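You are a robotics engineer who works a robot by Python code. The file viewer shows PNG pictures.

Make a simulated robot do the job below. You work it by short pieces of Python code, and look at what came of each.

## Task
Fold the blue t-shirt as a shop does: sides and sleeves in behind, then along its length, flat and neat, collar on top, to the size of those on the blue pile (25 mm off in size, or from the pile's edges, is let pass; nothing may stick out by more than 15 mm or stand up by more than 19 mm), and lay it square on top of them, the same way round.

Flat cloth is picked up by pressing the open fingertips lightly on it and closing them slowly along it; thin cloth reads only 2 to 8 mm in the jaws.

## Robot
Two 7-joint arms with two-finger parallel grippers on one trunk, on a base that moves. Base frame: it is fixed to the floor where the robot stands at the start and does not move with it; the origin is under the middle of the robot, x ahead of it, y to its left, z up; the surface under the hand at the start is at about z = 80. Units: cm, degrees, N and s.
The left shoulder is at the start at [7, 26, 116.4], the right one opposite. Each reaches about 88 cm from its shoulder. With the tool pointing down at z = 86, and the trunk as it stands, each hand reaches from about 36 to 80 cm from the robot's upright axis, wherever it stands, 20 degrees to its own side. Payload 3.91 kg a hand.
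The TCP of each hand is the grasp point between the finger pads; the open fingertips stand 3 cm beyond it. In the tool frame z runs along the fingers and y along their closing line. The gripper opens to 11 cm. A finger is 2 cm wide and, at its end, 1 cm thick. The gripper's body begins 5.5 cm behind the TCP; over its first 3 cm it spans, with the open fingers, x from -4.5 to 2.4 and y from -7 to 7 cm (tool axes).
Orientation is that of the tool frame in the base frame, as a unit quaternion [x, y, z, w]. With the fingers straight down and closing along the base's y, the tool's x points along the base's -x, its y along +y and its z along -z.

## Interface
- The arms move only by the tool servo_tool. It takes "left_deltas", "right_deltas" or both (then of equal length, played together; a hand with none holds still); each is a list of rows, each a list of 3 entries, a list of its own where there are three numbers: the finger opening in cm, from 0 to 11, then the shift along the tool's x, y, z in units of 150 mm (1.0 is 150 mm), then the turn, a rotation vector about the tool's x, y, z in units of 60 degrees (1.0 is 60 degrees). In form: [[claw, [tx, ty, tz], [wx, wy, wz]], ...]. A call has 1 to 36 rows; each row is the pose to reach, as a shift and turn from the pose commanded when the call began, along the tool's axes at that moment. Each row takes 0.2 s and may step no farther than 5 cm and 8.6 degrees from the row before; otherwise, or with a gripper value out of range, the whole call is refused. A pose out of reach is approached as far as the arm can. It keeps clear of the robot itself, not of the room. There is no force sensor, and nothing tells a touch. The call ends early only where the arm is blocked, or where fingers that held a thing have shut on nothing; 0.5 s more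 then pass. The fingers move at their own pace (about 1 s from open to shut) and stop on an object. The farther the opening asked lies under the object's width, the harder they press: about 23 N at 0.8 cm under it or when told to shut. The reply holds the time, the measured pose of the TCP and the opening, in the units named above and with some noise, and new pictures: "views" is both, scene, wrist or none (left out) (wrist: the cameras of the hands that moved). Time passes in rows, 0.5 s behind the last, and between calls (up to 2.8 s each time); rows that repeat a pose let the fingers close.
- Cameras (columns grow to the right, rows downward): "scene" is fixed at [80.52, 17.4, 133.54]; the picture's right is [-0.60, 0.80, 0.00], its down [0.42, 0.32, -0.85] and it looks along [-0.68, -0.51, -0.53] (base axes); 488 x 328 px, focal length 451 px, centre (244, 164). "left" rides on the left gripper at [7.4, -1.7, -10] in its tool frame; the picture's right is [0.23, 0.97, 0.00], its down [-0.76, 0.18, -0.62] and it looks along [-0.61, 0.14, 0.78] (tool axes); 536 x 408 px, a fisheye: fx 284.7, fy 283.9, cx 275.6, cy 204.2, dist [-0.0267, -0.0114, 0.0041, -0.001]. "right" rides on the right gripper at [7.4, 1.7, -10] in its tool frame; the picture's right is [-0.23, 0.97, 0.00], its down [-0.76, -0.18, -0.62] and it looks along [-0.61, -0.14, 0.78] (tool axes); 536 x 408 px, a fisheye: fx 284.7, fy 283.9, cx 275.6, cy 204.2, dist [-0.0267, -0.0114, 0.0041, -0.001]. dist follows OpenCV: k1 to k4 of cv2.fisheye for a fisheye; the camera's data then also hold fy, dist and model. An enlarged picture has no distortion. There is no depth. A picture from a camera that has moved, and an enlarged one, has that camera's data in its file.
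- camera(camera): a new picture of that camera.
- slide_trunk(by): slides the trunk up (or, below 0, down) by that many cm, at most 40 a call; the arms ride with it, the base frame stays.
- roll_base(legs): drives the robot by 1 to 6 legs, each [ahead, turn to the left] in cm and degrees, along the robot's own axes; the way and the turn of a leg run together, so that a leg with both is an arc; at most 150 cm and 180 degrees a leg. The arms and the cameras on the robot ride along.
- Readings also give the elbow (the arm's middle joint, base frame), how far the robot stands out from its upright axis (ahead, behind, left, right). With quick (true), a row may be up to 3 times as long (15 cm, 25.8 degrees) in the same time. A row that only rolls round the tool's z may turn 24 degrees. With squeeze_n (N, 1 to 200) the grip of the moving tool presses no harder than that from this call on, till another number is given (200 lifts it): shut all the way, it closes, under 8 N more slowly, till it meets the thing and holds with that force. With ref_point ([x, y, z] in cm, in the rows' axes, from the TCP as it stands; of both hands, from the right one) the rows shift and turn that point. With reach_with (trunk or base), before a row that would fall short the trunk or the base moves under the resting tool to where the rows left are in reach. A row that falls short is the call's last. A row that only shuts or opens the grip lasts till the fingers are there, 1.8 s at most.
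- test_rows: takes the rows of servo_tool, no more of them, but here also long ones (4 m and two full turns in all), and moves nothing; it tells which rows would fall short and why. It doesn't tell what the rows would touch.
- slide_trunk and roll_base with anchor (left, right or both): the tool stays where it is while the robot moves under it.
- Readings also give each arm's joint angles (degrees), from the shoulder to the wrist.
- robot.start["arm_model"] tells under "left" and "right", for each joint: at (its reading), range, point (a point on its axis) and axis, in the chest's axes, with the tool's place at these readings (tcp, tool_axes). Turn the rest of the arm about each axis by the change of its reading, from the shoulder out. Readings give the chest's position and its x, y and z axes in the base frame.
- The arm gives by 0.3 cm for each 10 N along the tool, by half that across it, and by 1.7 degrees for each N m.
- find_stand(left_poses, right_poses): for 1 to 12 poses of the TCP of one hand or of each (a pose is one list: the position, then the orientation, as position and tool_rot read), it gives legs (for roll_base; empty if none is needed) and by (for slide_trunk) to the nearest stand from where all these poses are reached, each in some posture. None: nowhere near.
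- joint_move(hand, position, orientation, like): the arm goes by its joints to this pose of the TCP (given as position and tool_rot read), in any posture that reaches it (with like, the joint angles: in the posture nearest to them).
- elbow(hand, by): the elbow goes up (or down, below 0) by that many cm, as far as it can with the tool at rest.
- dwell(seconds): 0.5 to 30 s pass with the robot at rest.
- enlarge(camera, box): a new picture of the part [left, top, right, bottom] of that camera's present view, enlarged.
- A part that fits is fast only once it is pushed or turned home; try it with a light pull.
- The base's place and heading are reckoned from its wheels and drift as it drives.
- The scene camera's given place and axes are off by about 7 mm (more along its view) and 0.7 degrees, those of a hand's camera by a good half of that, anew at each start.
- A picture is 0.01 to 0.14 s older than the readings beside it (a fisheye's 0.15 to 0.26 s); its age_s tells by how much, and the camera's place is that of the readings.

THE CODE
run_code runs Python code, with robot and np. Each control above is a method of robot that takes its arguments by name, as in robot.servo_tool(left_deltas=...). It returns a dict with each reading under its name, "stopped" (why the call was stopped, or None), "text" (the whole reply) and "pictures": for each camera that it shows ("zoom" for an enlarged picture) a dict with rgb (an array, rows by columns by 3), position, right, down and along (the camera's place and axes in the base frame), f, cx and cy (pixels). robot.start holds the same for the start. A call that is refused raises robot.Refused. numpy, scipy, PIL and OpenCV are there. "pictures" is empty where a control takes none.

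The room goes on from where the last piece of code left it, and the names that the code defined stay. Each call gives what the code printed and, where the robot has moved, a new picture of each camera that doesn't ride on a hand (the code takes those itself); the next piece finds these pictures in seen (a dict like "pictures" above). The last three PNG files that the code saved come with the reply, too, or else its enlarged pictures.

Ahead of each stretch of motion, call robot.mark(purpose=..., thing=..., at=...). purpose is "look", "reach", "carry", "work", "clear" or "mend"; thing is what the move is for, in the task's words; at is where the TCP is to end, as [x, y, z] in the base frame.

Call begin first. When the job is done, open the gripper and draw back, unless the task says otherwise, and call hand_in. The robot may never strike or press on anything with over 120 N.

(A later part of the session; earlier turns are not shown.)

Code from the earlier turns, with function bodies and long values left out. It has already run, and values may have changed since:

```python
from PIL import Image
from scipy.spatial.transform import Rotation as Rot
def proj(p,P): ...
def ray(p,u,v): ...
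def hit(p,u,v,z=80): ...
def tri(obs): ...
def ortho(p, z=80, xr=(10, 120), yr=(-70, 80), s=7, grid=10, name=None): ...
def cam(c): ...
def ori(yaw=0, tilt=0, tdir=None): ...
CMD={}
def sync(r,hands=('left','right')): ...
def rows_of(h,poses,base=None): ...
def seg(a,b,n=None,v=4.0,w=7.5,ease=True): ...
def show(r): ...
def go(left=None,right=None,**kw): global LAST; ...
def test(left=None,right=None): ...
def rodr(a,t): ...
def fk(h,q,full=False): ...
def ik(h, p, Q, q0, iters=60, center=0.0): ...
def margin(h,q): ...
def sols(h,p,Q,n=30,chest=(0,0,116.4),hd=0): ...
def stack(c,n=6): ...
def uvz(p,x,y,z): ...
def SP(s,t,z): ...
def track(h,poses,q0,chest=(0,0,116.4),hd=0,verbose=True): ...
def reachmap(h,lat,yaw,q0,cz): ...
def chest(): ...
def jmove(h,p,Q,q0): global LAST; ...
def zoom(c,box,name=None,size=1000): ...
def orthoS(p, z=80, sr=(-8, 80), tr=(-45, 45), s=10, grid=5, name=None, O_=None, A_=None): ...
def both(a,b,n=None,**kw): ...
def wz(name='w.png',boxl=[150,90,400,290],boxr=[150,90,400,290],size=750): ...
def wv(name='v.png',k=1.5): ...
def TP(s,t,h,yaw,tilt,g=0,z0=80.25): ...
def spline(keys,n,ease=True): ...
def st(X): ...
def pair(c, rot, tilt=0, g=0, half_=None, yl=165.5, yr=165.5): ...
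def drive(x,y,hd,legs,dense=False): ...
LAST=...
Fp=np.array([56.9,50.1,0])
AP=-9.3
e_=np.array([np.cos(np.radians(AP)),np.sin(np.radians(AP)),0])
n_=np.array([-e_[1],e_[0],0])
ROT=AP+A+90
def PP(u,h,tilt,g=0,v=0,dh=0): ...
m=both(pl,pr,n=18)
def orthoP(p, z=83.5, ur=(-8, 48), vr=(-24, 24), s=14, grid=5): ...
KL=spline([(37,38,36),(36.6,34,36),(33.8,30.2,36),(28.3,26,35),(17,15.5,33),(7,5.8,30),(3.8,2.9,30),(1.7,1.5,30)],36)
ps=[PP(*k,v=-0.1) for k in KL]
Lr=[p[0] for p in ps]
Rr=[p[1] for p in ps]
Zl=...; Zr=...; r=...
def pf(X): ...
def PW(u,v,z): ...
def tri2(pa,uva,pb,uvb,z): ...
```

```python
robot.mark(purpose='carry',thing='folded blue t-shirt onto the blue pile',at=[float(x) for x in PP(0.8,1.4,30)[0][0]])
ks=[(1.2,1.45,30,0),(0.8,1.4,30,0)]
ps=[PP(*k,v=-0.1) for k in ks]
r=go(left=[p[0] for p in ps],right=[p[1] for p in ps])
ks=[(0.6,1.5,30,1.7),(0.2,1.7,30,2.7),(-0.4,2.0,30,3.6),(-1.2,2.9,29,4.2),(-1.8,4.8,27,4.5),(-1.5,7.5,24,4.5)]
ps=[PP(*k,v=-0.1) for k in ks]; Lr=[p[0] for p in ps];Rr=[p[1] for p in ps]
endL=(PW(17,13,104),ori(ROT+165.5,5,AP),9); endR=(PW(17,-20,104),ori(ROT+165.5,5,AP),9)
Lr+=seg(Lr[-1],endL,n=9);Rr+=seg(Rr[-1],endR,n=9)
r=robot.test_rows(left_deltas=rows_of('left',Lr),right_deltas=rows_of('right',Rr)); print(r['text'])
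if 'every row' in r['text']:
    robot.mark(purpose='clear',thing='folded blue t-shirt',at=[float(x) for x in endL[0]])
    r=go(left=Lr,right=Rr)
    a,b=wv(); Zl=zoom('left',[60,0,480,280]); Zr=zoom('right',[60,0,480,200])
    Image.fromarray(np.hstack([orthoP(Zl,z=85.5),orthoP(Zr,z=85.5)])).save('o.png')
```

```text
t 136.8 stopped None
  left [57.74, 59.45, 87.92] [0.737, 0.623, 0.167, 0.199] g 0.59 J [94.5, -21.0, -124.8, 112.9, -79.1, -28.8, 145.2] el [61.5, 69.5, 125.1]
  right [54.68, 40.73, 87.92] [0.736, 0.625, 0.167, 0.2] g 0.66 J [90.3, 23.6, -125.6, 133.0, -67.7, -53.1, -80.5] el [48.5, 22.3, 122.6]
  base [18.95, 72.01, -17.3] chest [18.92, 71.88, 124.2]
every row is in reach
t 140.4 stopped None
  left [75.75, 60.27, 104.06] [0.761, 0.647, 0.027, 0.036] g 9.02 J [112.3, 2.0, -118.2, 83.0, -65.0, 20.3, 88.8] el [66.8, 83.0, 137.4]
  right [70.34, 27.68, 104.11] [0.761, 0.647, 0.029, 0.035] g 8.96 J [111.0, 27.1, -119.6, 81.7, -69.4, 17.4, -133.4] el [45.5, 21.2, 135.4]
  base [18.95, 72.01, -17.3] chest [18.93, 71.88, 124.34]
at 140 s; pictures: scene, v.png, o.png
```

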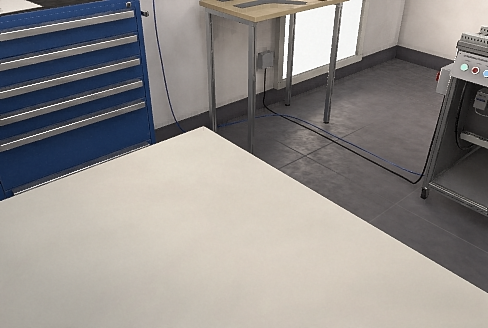

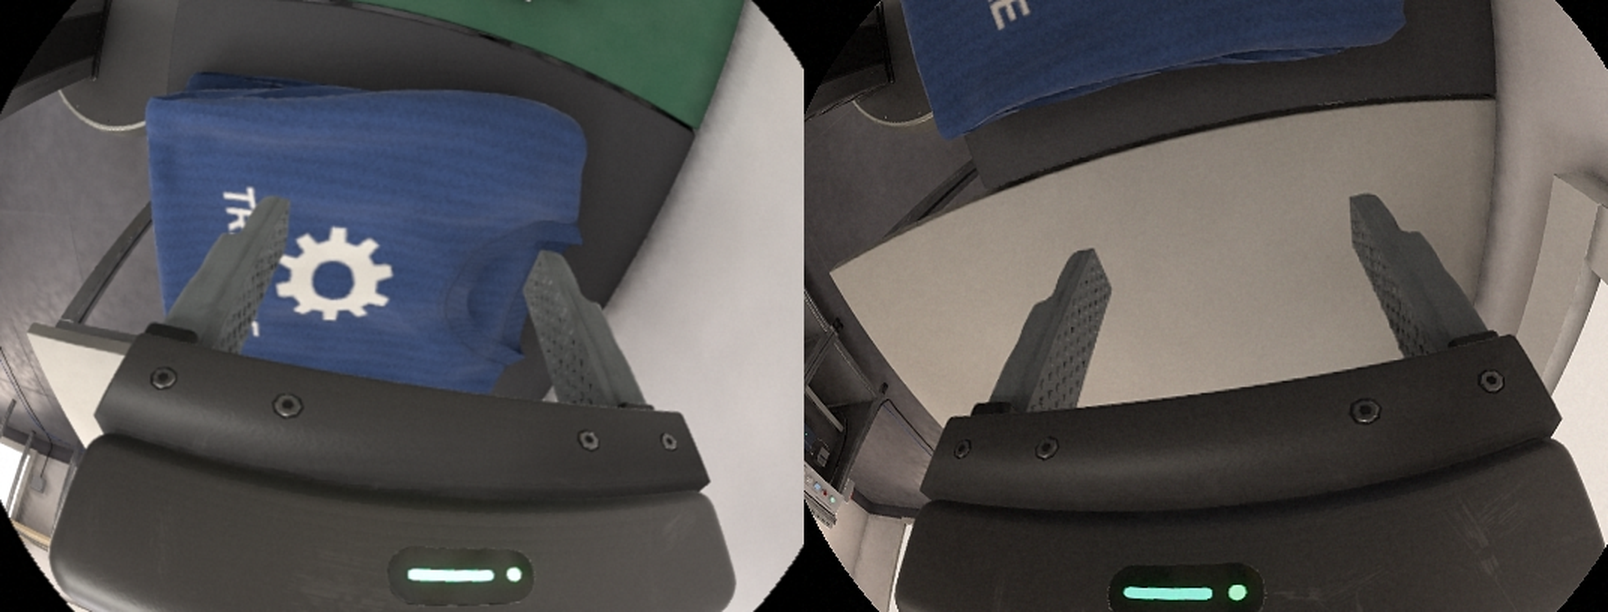

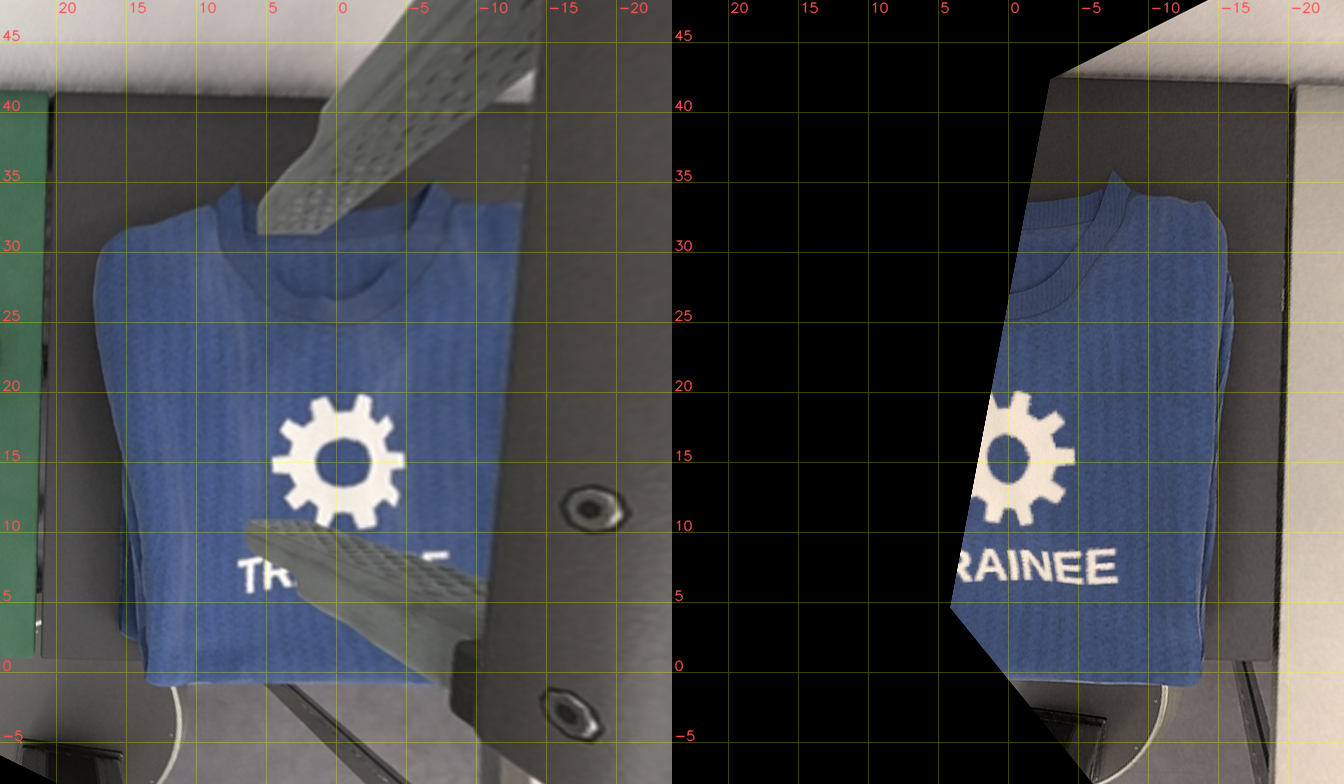

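```python
P8l,P8r=Zl,Zr
za=zoom('left',[230,20,410,180],'z1.png',1000); zb=zoom('right',[230,0,420,80],'z2.png',1000); zc=zoom('left',[80,20,260,140],'z3.png',1000)
```

```text
at 140 s; pictures: z1.png, z2.png, z3.png
```

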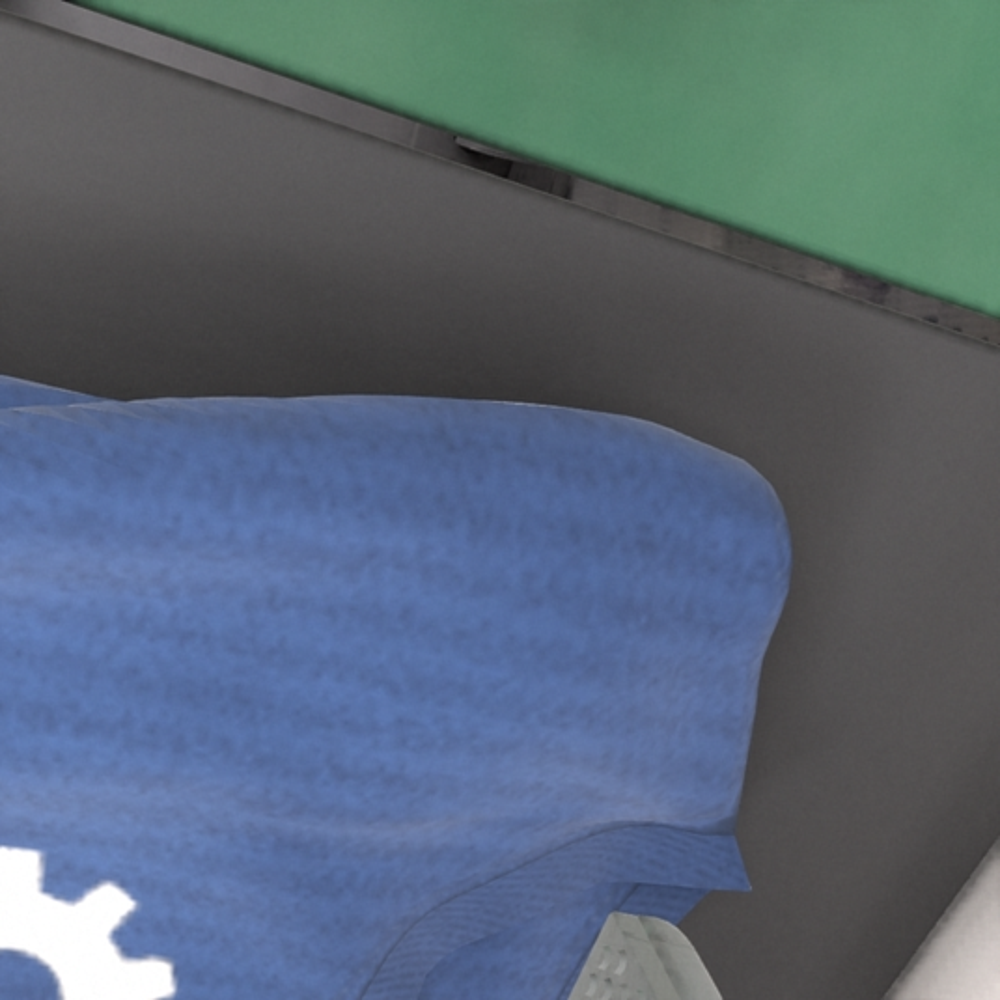

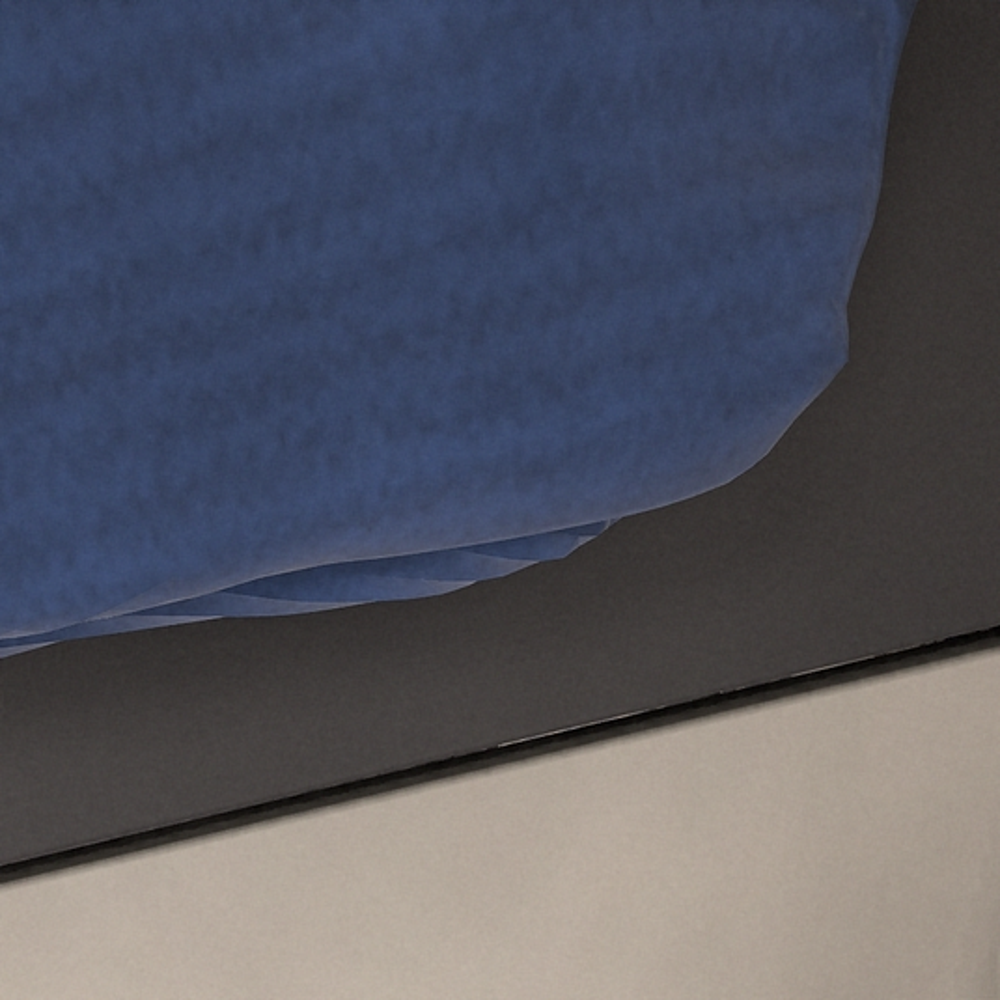

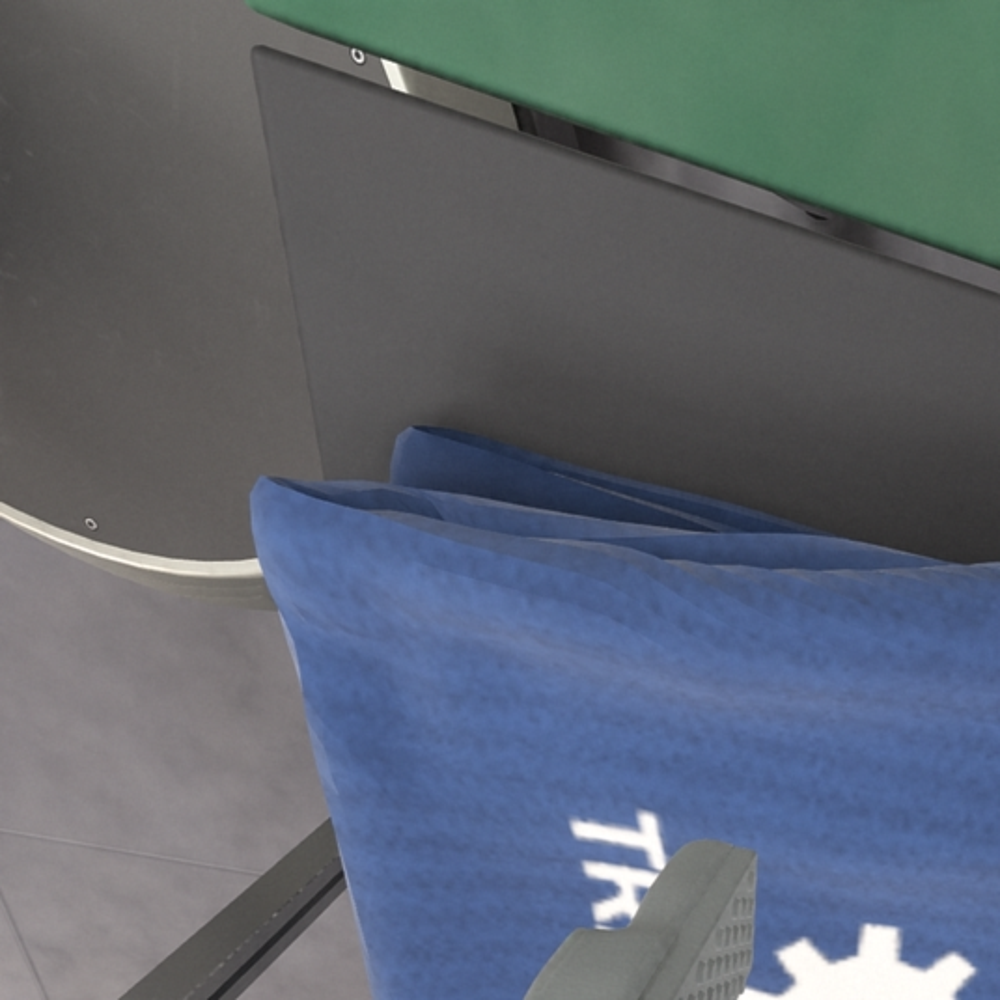

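```python
def look(name='o.png',z=85.5,bl=[60,0,480,280],br=[60,0,480,280],**kw):
    Zl=zoom('left',bl); Zr=zoom('right',br)
    Image.fromarray(np.hstack([orthoP(Zl,z=z,**kw),orthoP(Zr,z=z,**kw)])).save(name); return Zl,Zr
print('leg',hit(a,155/1.5,195/1.5,0))
# hand pose in the pile frame: tip (u,v,z), yaw relative to the pile, inward tilt, roll about the tool axis, forward tilt
def HP(h,u,v,z,yaw,tin=0,roll=0,g=0,tf=0):
    Q=ori(AP+yaw)*Rot.from_euler('z',roll,degrees=True)
    Q=Rot.from_rotvec(e_*np.radians(-tin if h=='left' else tin))*Q
    Q=Rot.from_rotvec(-n_*np.radians(tf))*Q
    return (PW(u,v,z)-Q.apply([0,0,3]),Q,g)
print(HP('left',0,0,0,180,40)[1].apply([0,0,1]),HP('right',0,0,0,0,40)[1].apply([0,0,1]),HP('left',0,0,0,180,0,tf=30)[1].apply([0,0,1]))
for bx,by,hd,cz in ((26.6,69.5,-17.3,124.3),(26.6,69.3,-25,124.3),(26.6,69.3,-25,117)):
  print('==',bx,by,hd,cz)
  for h,sg,yaw,j7 in (('left',1,180,-10),('right',-1,0,137)):
    seq=[(30,14,86,10,0),(28,13,92,35,20),(18,12,104,50,60),(10,12,106,50,90),(2,12,102,50,130),(-2,12,89,45,180)]
    ps=[HP(h,u,sg*v,z,yaw,ti,sg*ro)[:2] for u,v,z,ti,ro in seq]+[HP(h,28,sg*8,84.5,yaw-sg*90,0)[:2],HP(h,28,sg*8,84.5,180,0)[:2]]
    q0=np.array(LAST[h+'_joint angles']);q0[6]=j7
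    o=track(h,ps,q0,chest=(bx,by,cz),hd=hd,verbose=False)
    print(h,[(round(margin(h,q)),round(q[3]),round(q[6]),float(round(e,1))) for q,e in o])
```

```text
leg [ 6.53 18.56  0.  ]
[-0.1  -0.63 -0.77] [ 0.1   0.63 -0.77] [ 0.49 -0.08 -0.87]
== 26.6 69.5 -17.3 124.3
left [(19, 62, -26, 0.0), (31, 83, -46, 0.0), (29, 115, -68, 0.0), (12, 132, -84, 0.0), (6, 138, -128, 2.4), (0, 144, -158, 3.0), (13, 46, -112, 0.0), (13, 44, -25, 0.0)]
right [(13, 42, 115, 0.0), (22, 55, 98, 0.0), (29, 92, 78, 0.0), (30, 112, 58, 0.0), (17, 127, 18, 0.0), (18, 126, -46, 0.0), (13, 52, 41, 0.0), (15, 53, -47, 0.0)]
== 26.6 69.3 -25 124.3
left [(20, 76, -20, 0.0), (31, 93, -43, 0.0), (22, 122, -65, 0.0), (5, 139, -81, 0.0), (5, 139, -132, 4.7), (0, 144, -162, 3.7), (16, 64, -104, 0.0), (15, 63, -14, 0.0)]
right [(10, 26, 124, 0.1), (27, 37, 97, 0.0), (29, 83, 75, 0.0), (31, 104, 55, 0.0), (24, 120, 17, 0.0), (24, 120, -46, 0.0), (10, 32, 37, 0.1), (10, 32, -53, 0.1)]
== 26.6 69.3 -25 117
left [(19, 82, -14, 0.0), (29, 97, -35, 0.0), (21, 123, -56, 0.0), (4, 140, -70, 0.0), (4, 140, -117, 5.4), (3, 140, -169, 6.0), (16, 71, -98, 0.0), (15, 71, -9, 0.0)]
right [(17, 32, 120, 0.0), (24, 44, 100, 0.0), (29, 84, 81, 0.0), (30, 104, 62, 0.0), (22, 122, 26, 0.0), (18, 126, -35, 0.0), (13, 41, 39, 0.0), (13, 41, -51, 0.0)]
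at 140 s; pictures: none, as the robot has not moved
```

```python
c,hd=chest()
for adv,cz in ((0,124.3),(0,118),(3,124.3)):
  print('==',adv,cz)
  for h,sg,yaw,j7 in (('left',1,180,-10),('right',-1,0,137)):
    seq=[(30,14,86,10,0,25),(28,13,92,35,20,20),(18,12,104,50,60,8),(10,12,106,50,90,0),(2,12,102,50,130,-12),(-2,12,89,45,180,-25)]
    ps=[HP(h,u,sg*v,z,yaw,ti,sg*ro,tf=tf)[:2] for u,v,z,ti,ro,tf in seq]+[HP(h,28,sg*8,84.5,yaw-sg*90,0,tf=20)[:2],HP(h,28,sg*8,84.5,180,0,tf=20)[:2]]
    q0=np.array(LAST[h+'_joint angles']);q0[6]=j7
    o=track(h,ps,q0,chest=(c[0]+adv*.955,c[1]-adv*.3,cz),hd=hd,verbose=False)
    print(h,[(round(margin(h,q)),round(q[3]),round(q[6]),float(round(e,1))) for q,e in o])
# heights from the two earlier stereo pairs
print('stereo now', tri2(P8l,(34.8,-7.0),P8r,(35.8,-7.5),85.5), tri2(P8l,(15.0,-0.5),P8r,(15.2,0.1),85.5), tri2(P8l,(26.7,0),P8r,(27.0,0),85.5))
```

```text
== 0 124.3
left [(26, 65, -37, 0.0), (36, 77, -65, 0.0), (37, 100, -82, 0.0), (30, 114, -95, 0.0), (20, 124, -125, 0.0), (1, 114, -171, 0.1), (14, 40, -121, 0.0), (15, 35, -51, 0.0)]
right [(28, 53, 105, 0.0), (28, 46, 82, 0.0), (29, 74, 65, 0.0), (29, 92, 49, 0.0), (28, 103, 17, 0.0), (25, 94, -39, 0.0), (21, 52, 29, 0.0), (23, 53, -58, 0.0)]
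== 0 118
left [(23, 70, -29, 0.0), (33, 80, -57, 0.0), (35, 101, -75, 0.0), (29, 115, -88, 0.0), (18, 126, -116, 0.0), (1, 120, -171, 0.0), (15, 48, -114, 0.0), (11, 45, -31, 0.0)]
right [(23, 59, 112, 0.0), (26, 52, 88, 0.0), (28, 75, 70, 0.0), (27, 92, 53, 0.0), (27, 104, 22, 0.0), (24, 100, -33, 0.0), (19, 59, 39, 0.0), (20, 60, -50, 0.0)]
== 3 124.3
left [(25, 75, -30, 0.0), (36, 85, -60, 0.0), (37, 107, -78, 0.0), (23, 121, -91, 0.0), (14, 130, -122, 0.0), (1, 120, -167, 1.2), (18, 54, -111, 0.0), (13, 51, -30, 0.0)]
right [(27, 65, 111, 0.0), (29, 61, 87, 0.0), (30, 83, 69, 0.0), (29, 100, 52, 0.0), (28, 110, 20, 0.0), (26, 101, -37, 0.0), (20, 65, 38, 0.0), (22, 65, -50, 0.0)]
stereo now (array([35.5, -7.5, 85.2]), [array([1.8, 0.8]), array([-5.4,  2.9])]) (array([15.1, -0.1, 86. ]), [array([0.8, 0. ]), array([-1.5,  0.9])]) (array([26.9, -0. , 85.5]), [array([0.7, 0.2]), array([-2. ,  1.8])])
at 140 s; pictures: none, as the robot has not moved
```

```python
robot.mark(purpose='mend',thing='blue t-shirt, right shoulder fold',at=[float(x) for x in HP('right',30.5,-14,86,0,10,0,tf=25)[0]])
tg=HP('right',30,-14,94,0,10,0,9,tf=25)
r=jmove('right',tg[0],tg[1],[105,15,-120,60,-65,0,105])
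robot.mark(purpose='mend',thing='blue t-shirt, left shoulder fold',at=[float(x) for x in HP('left',29,14,86,180,10,0,tf=25)[0]])
L=seg(CMD['left'],HP('left',29,14,94,180,10,0,9,tf=25)); r=test(left=L)
if 'every row' in r['text']: r=go(left=L)
a,b=wv(); P9l,P9r=look(bl=[60,0,480,300],br=[60,0,480,300])
za,zb=wz(boxl=[150,20,400,220],boxr=[150,20,400,220])
```

```text
[ 85.  23. -86.  60. -62.  -7. 113.] 0.004593668334267683
t 145.5 stopped None
  left [75.74, 60.22, 104.06] [0.761, 0.647, 0.027, 0.036] g 9.02 J [112.4, 1.9, -118.1, 82.9, -65.1, 20.4, 88.8] el [66.8, 83.0, 137.3]
  right [82.95, 31.03, 96.67] [0.06, 0.971, 0.067, 0.222] g 8.96 J [82.9, 23.7, -81.2, 59.3, -64.7, -10.1, 111.0] el [48.5, 22.7, 120.3]
  base [18.95, 72.01, -17.3] chest [18.93, 71.88, 124.23]
every row is in reach
t 149.3 stopped None
  left [86.63, 59.99, 96.68] [0.968, -0.097, 0.207, 0.105] g 9.02 J [102.4, 7.9, -124.4, 77.9, -45.3, -4.0, -11.4] el [69.6, 86.5, 130.7]
  right [82.97, 31.05, 96.68] [0.06, 0.971, 0.066, 0.222] g 8.96 J [82.8, 23.7, -81.2, 59.3, -64.6, -10.1, 110.9] el [48.5, 22.7, 120.3]
  base [18.95, 72.01, -17.3] chest [18.95, 71.91, 124.26]
at 149 s; pictures: scene, v.png, o.png, w.png
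```

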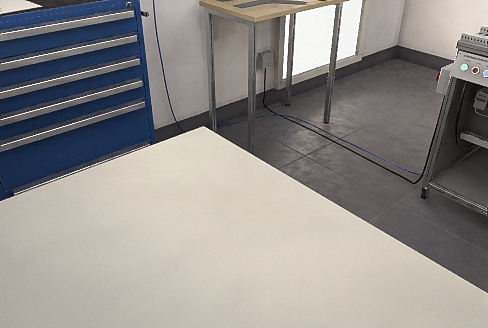

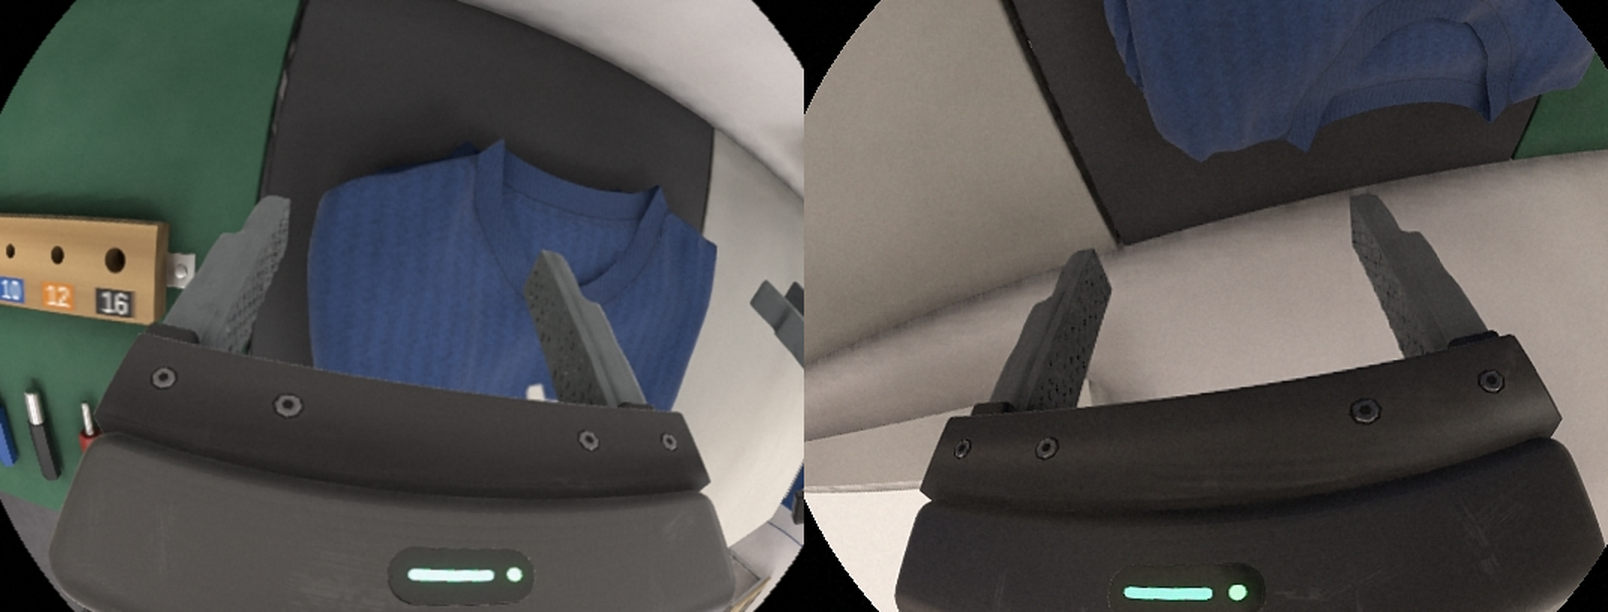

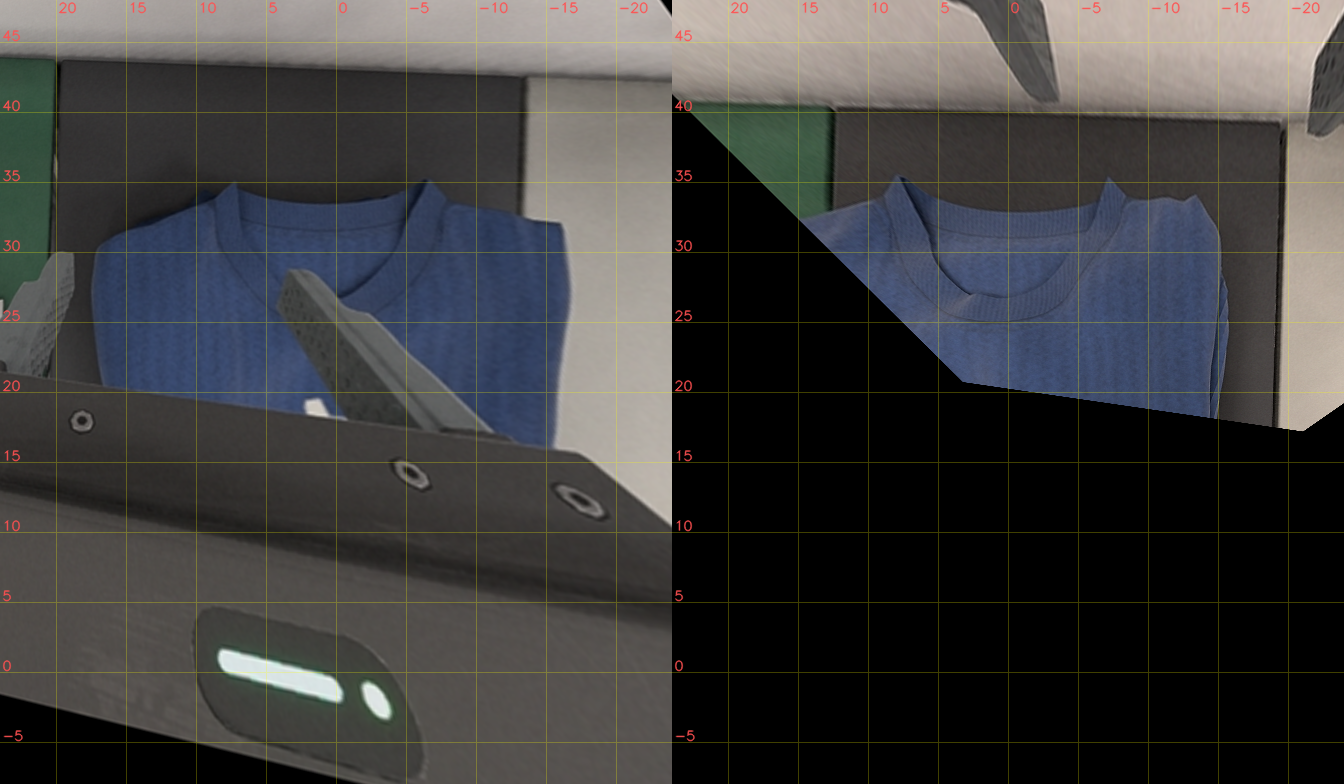

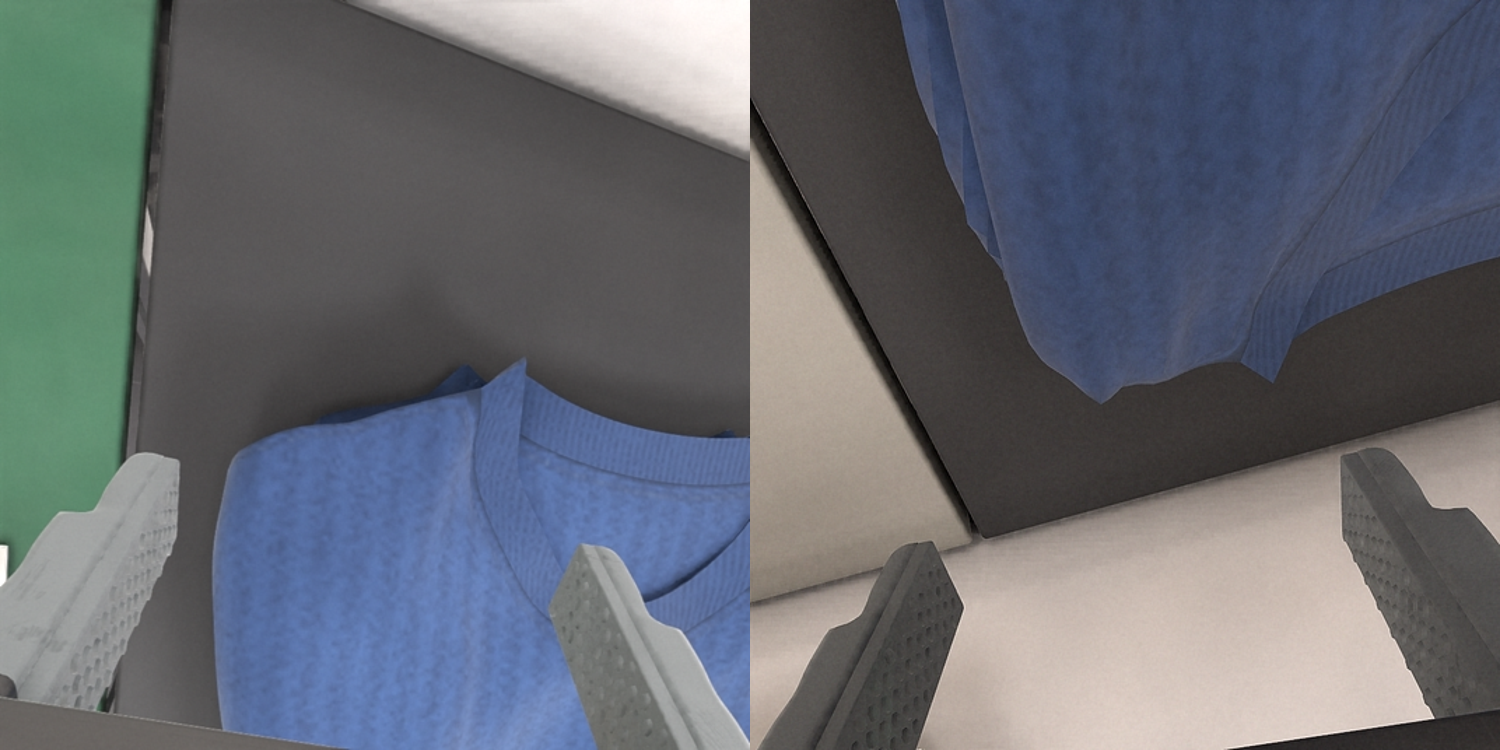

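```python
print(pf(P9l['position']),pf(P9r['position']),pf(P8l['position']),pf(P8r['position']))
print('right shoulder',tri2(P9l,(32,-16.1),P9r,(34,-13.5),85.5))
print('tips',tri2(P9l,(35,7.2),P9r,(35.5,7.9),85.5),tri2(P9l,(35.2,-6.5),P9r,(35.3,-7.2),85.5))
zr=zoom('right',[380,0,536,120]); 
Image.fromarray(np.hstack([orthoP(zr,z=85.5,ur=(10,42),vr=(0,28),s=22),orthoP(P9l,z=85.5,ur=(10,42),vr=(0,28),s=22),orthoP(P8l,z=85.5,ur=(10,42),vr=(0,28),s=22)])).save('o.png')
```

```text
[ 30.3  18.1 108.4] [ 17.8 -14.6 102.9] [ 14.4  20.5 113.8] [ 17.7 -12.6 114.4]
right shoulder (array([ 32. , -13.6,  87.4]), [array([ 1.7, -0.9]), array([ 0.2, -2.1])])
tips (array([35. ,  7.4, 85.9]), [array([ 0.5, -0.6]), array([ 0.5, -0.7])]) (array([35.4, -7. , 85.2]), [array([ 1.3, -0.9]), array([ 0.3, -1.5])])
at 149 s; pictures: o.png
```

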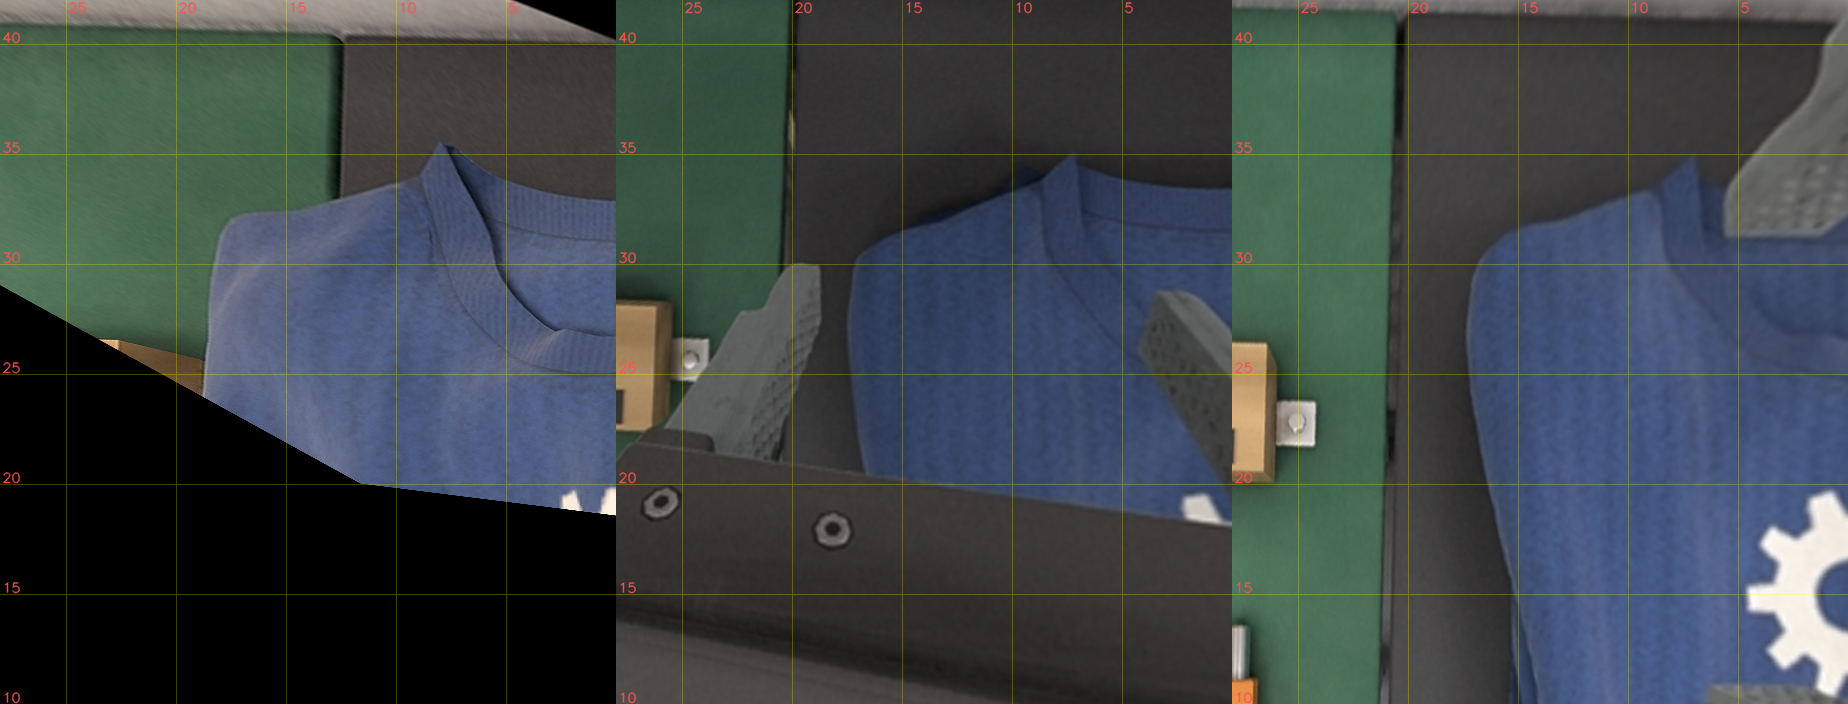

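```python
def GP(h,u,vin,zin,w,tin,tf,roll=0):
    # pose from the inner finger's face (|v|=vin, z=zin) and the opening w
    sg=1 if h=='left' else -1; t=np.radians(tin)
    return HP(h,u,sg*(vin+w/2*np.cos(t)),zin-w/2*np.sin(t),180 if h=='left' else 0,tin,roll,w,tf)
uL,uR=28.5,29.7
m=both(GP('left',uL,10.8,89,7.8,10,25),GP('right',uR,11.8,89.5,5.0,10,25),n=4,ease=False)
for dz in (1.4,0.4,0):
    m['left'].append(GP('left',uL,10.8,86.05+dz,7.8,10,25)); m['right'].append(GP('right',uR,11.8,86.3+dz,5.0,10,25))
r=go(**m)
za,zb=wz(boxl=[120,20,430,260],boxr=[120,20,430,260])
```

```text
t 151.2 stopped None
  left [86.2, 60.66, 88.05] [0.968, -0.098, 0.208, 0.104] g 7.84 J [90.2, 8.8, -120.9, 72.6, -43.4, -11.8, -18.9] el [70.2, 86.8, 123.2]
  right [82.59, 30.95, 88.57] [0.06, 0.971, 0.067, 0.222] g 5.02 J [76.0, 22.5, -85.3, 55.0, -54.8, -9.6, 106.7] el [48.3, 23.6, 116.1]
  base [18.95, 72.01, -17.3] chest [18.89, 71.91, 124.59]
at 151 s; pictures: scene, w.png
```

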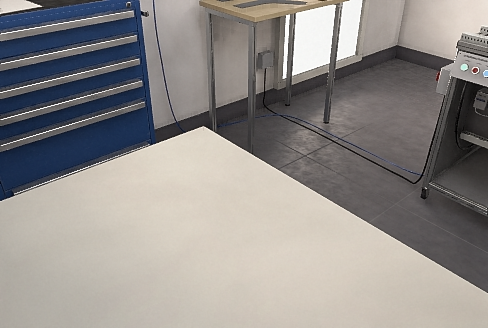

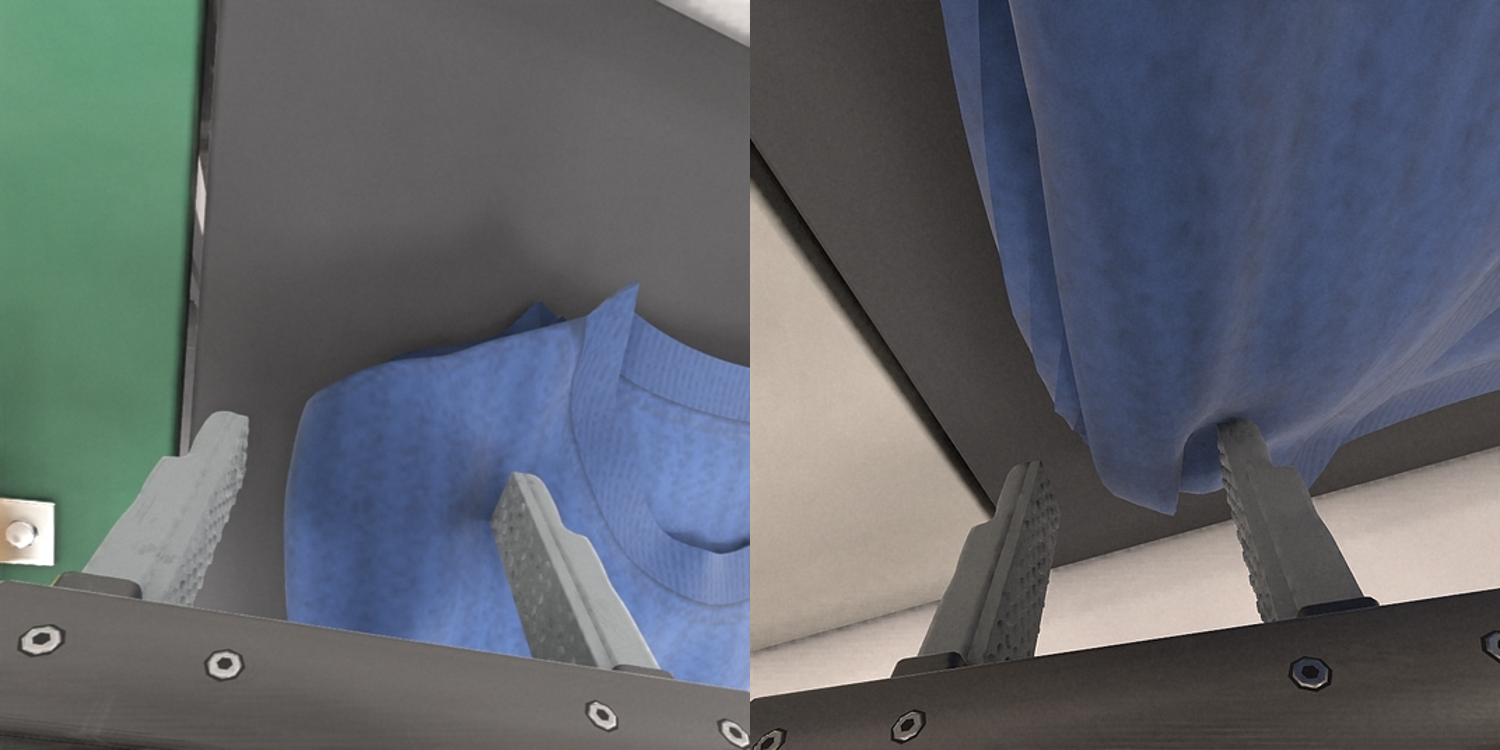

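```python
wl=[7.8,7.1,6.4,5.7,5.0,4.3,3.6,2.9,2.2,1.5]; wr=[5.0,5.0,4.6,4.15,3.7,3.25,2.8,2.35,1.9,1.45]
Lr=[GP('left',uL,10.8,85.7,w,10,25) for w in wl]; Rr=[GP('right',uR,11.8,86.2,w,10,25) for w in wr]
pl=GP('left',uL,10.8,85.7,0.6,10,25); pr=GP('right',uR,11.8,86.2,0.6,10,25)
Lr+=[(pl[0],pl[1],0)]*2; Rr+=[(pr[0],pr[1],0)]*2
r=go(left=Lr,right=Rr)
za,zb=wz(boxl=[120,20,430,260],boxr=[120,20,430,260])
```

```text
t 154.0 stopped None
  left [85.59, 57.18, 88.4] [0.968, -0.099, 0.207, 0.103] g 1.15 J [89.6, 3.9, -119.7, 67.6, -45.3, -10.4, -18.2] el [69.4, 83.6, 122.8]
  right [82.95, 32.97, 88.8] [0.06, 0.971, 0.067, 0.221] g 0.49 J [75.9, 20.9, -84.6, 55.9, -55.5, -11.4, 108.5] el [48.8, 24.5, 116.0]
  base [18.95, 72.01, -17.3] chest [18.91, 71.9, 124.58]
at 154 s; pictures: scene, w.png
```

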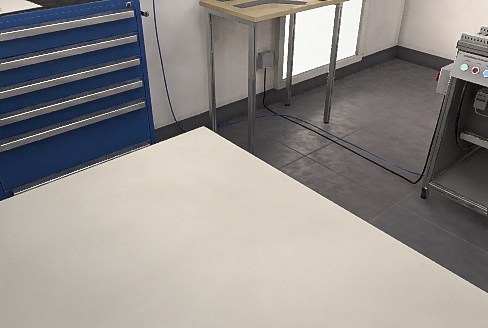

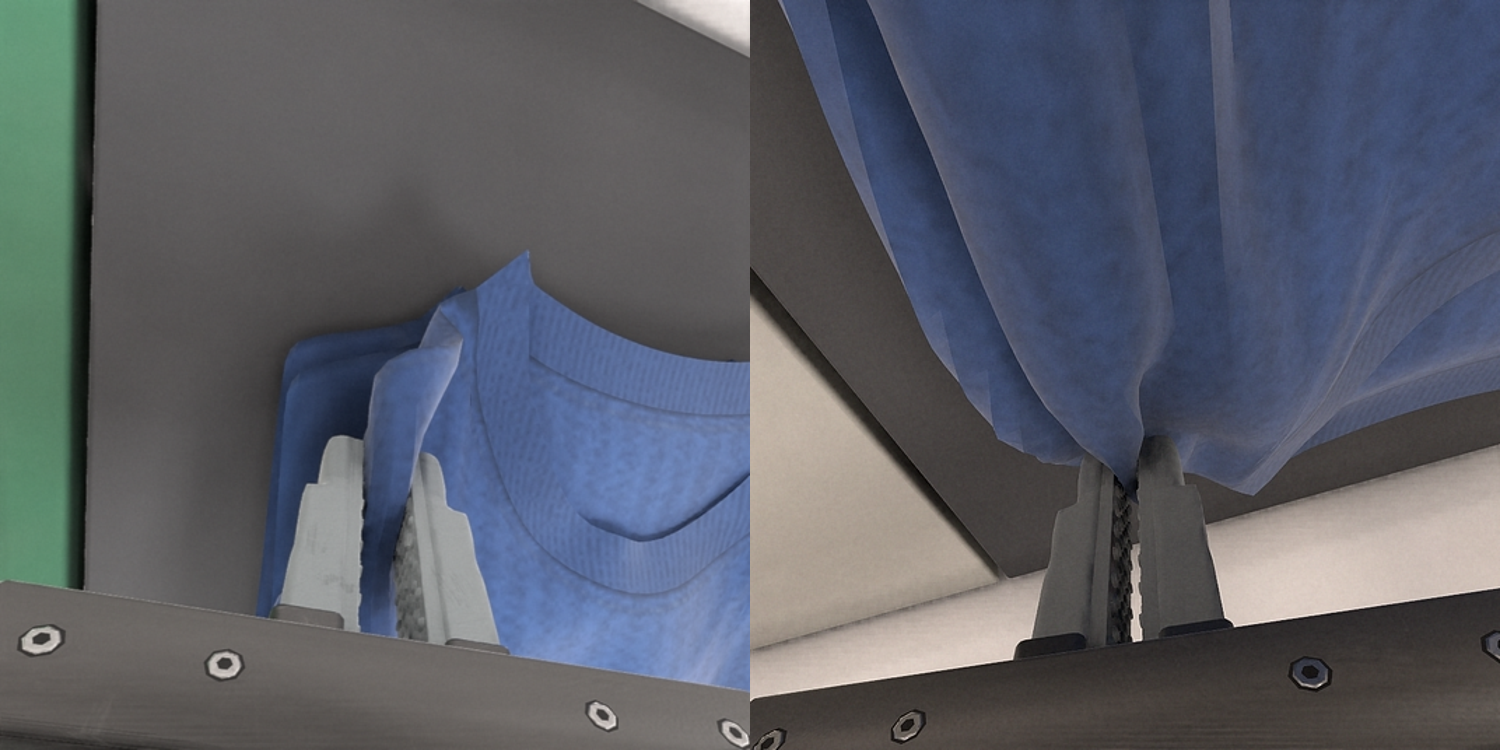

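```python
a,b=wv(); za=zoom('left',[200,80,340,220],'z1.png',1000)
Zl,Zr=look(bl=[60,0,480,300],br=[60,0,480,300],z=85)
```

```text
at 154 s; pictures: v.png, z1.png, o.png
```

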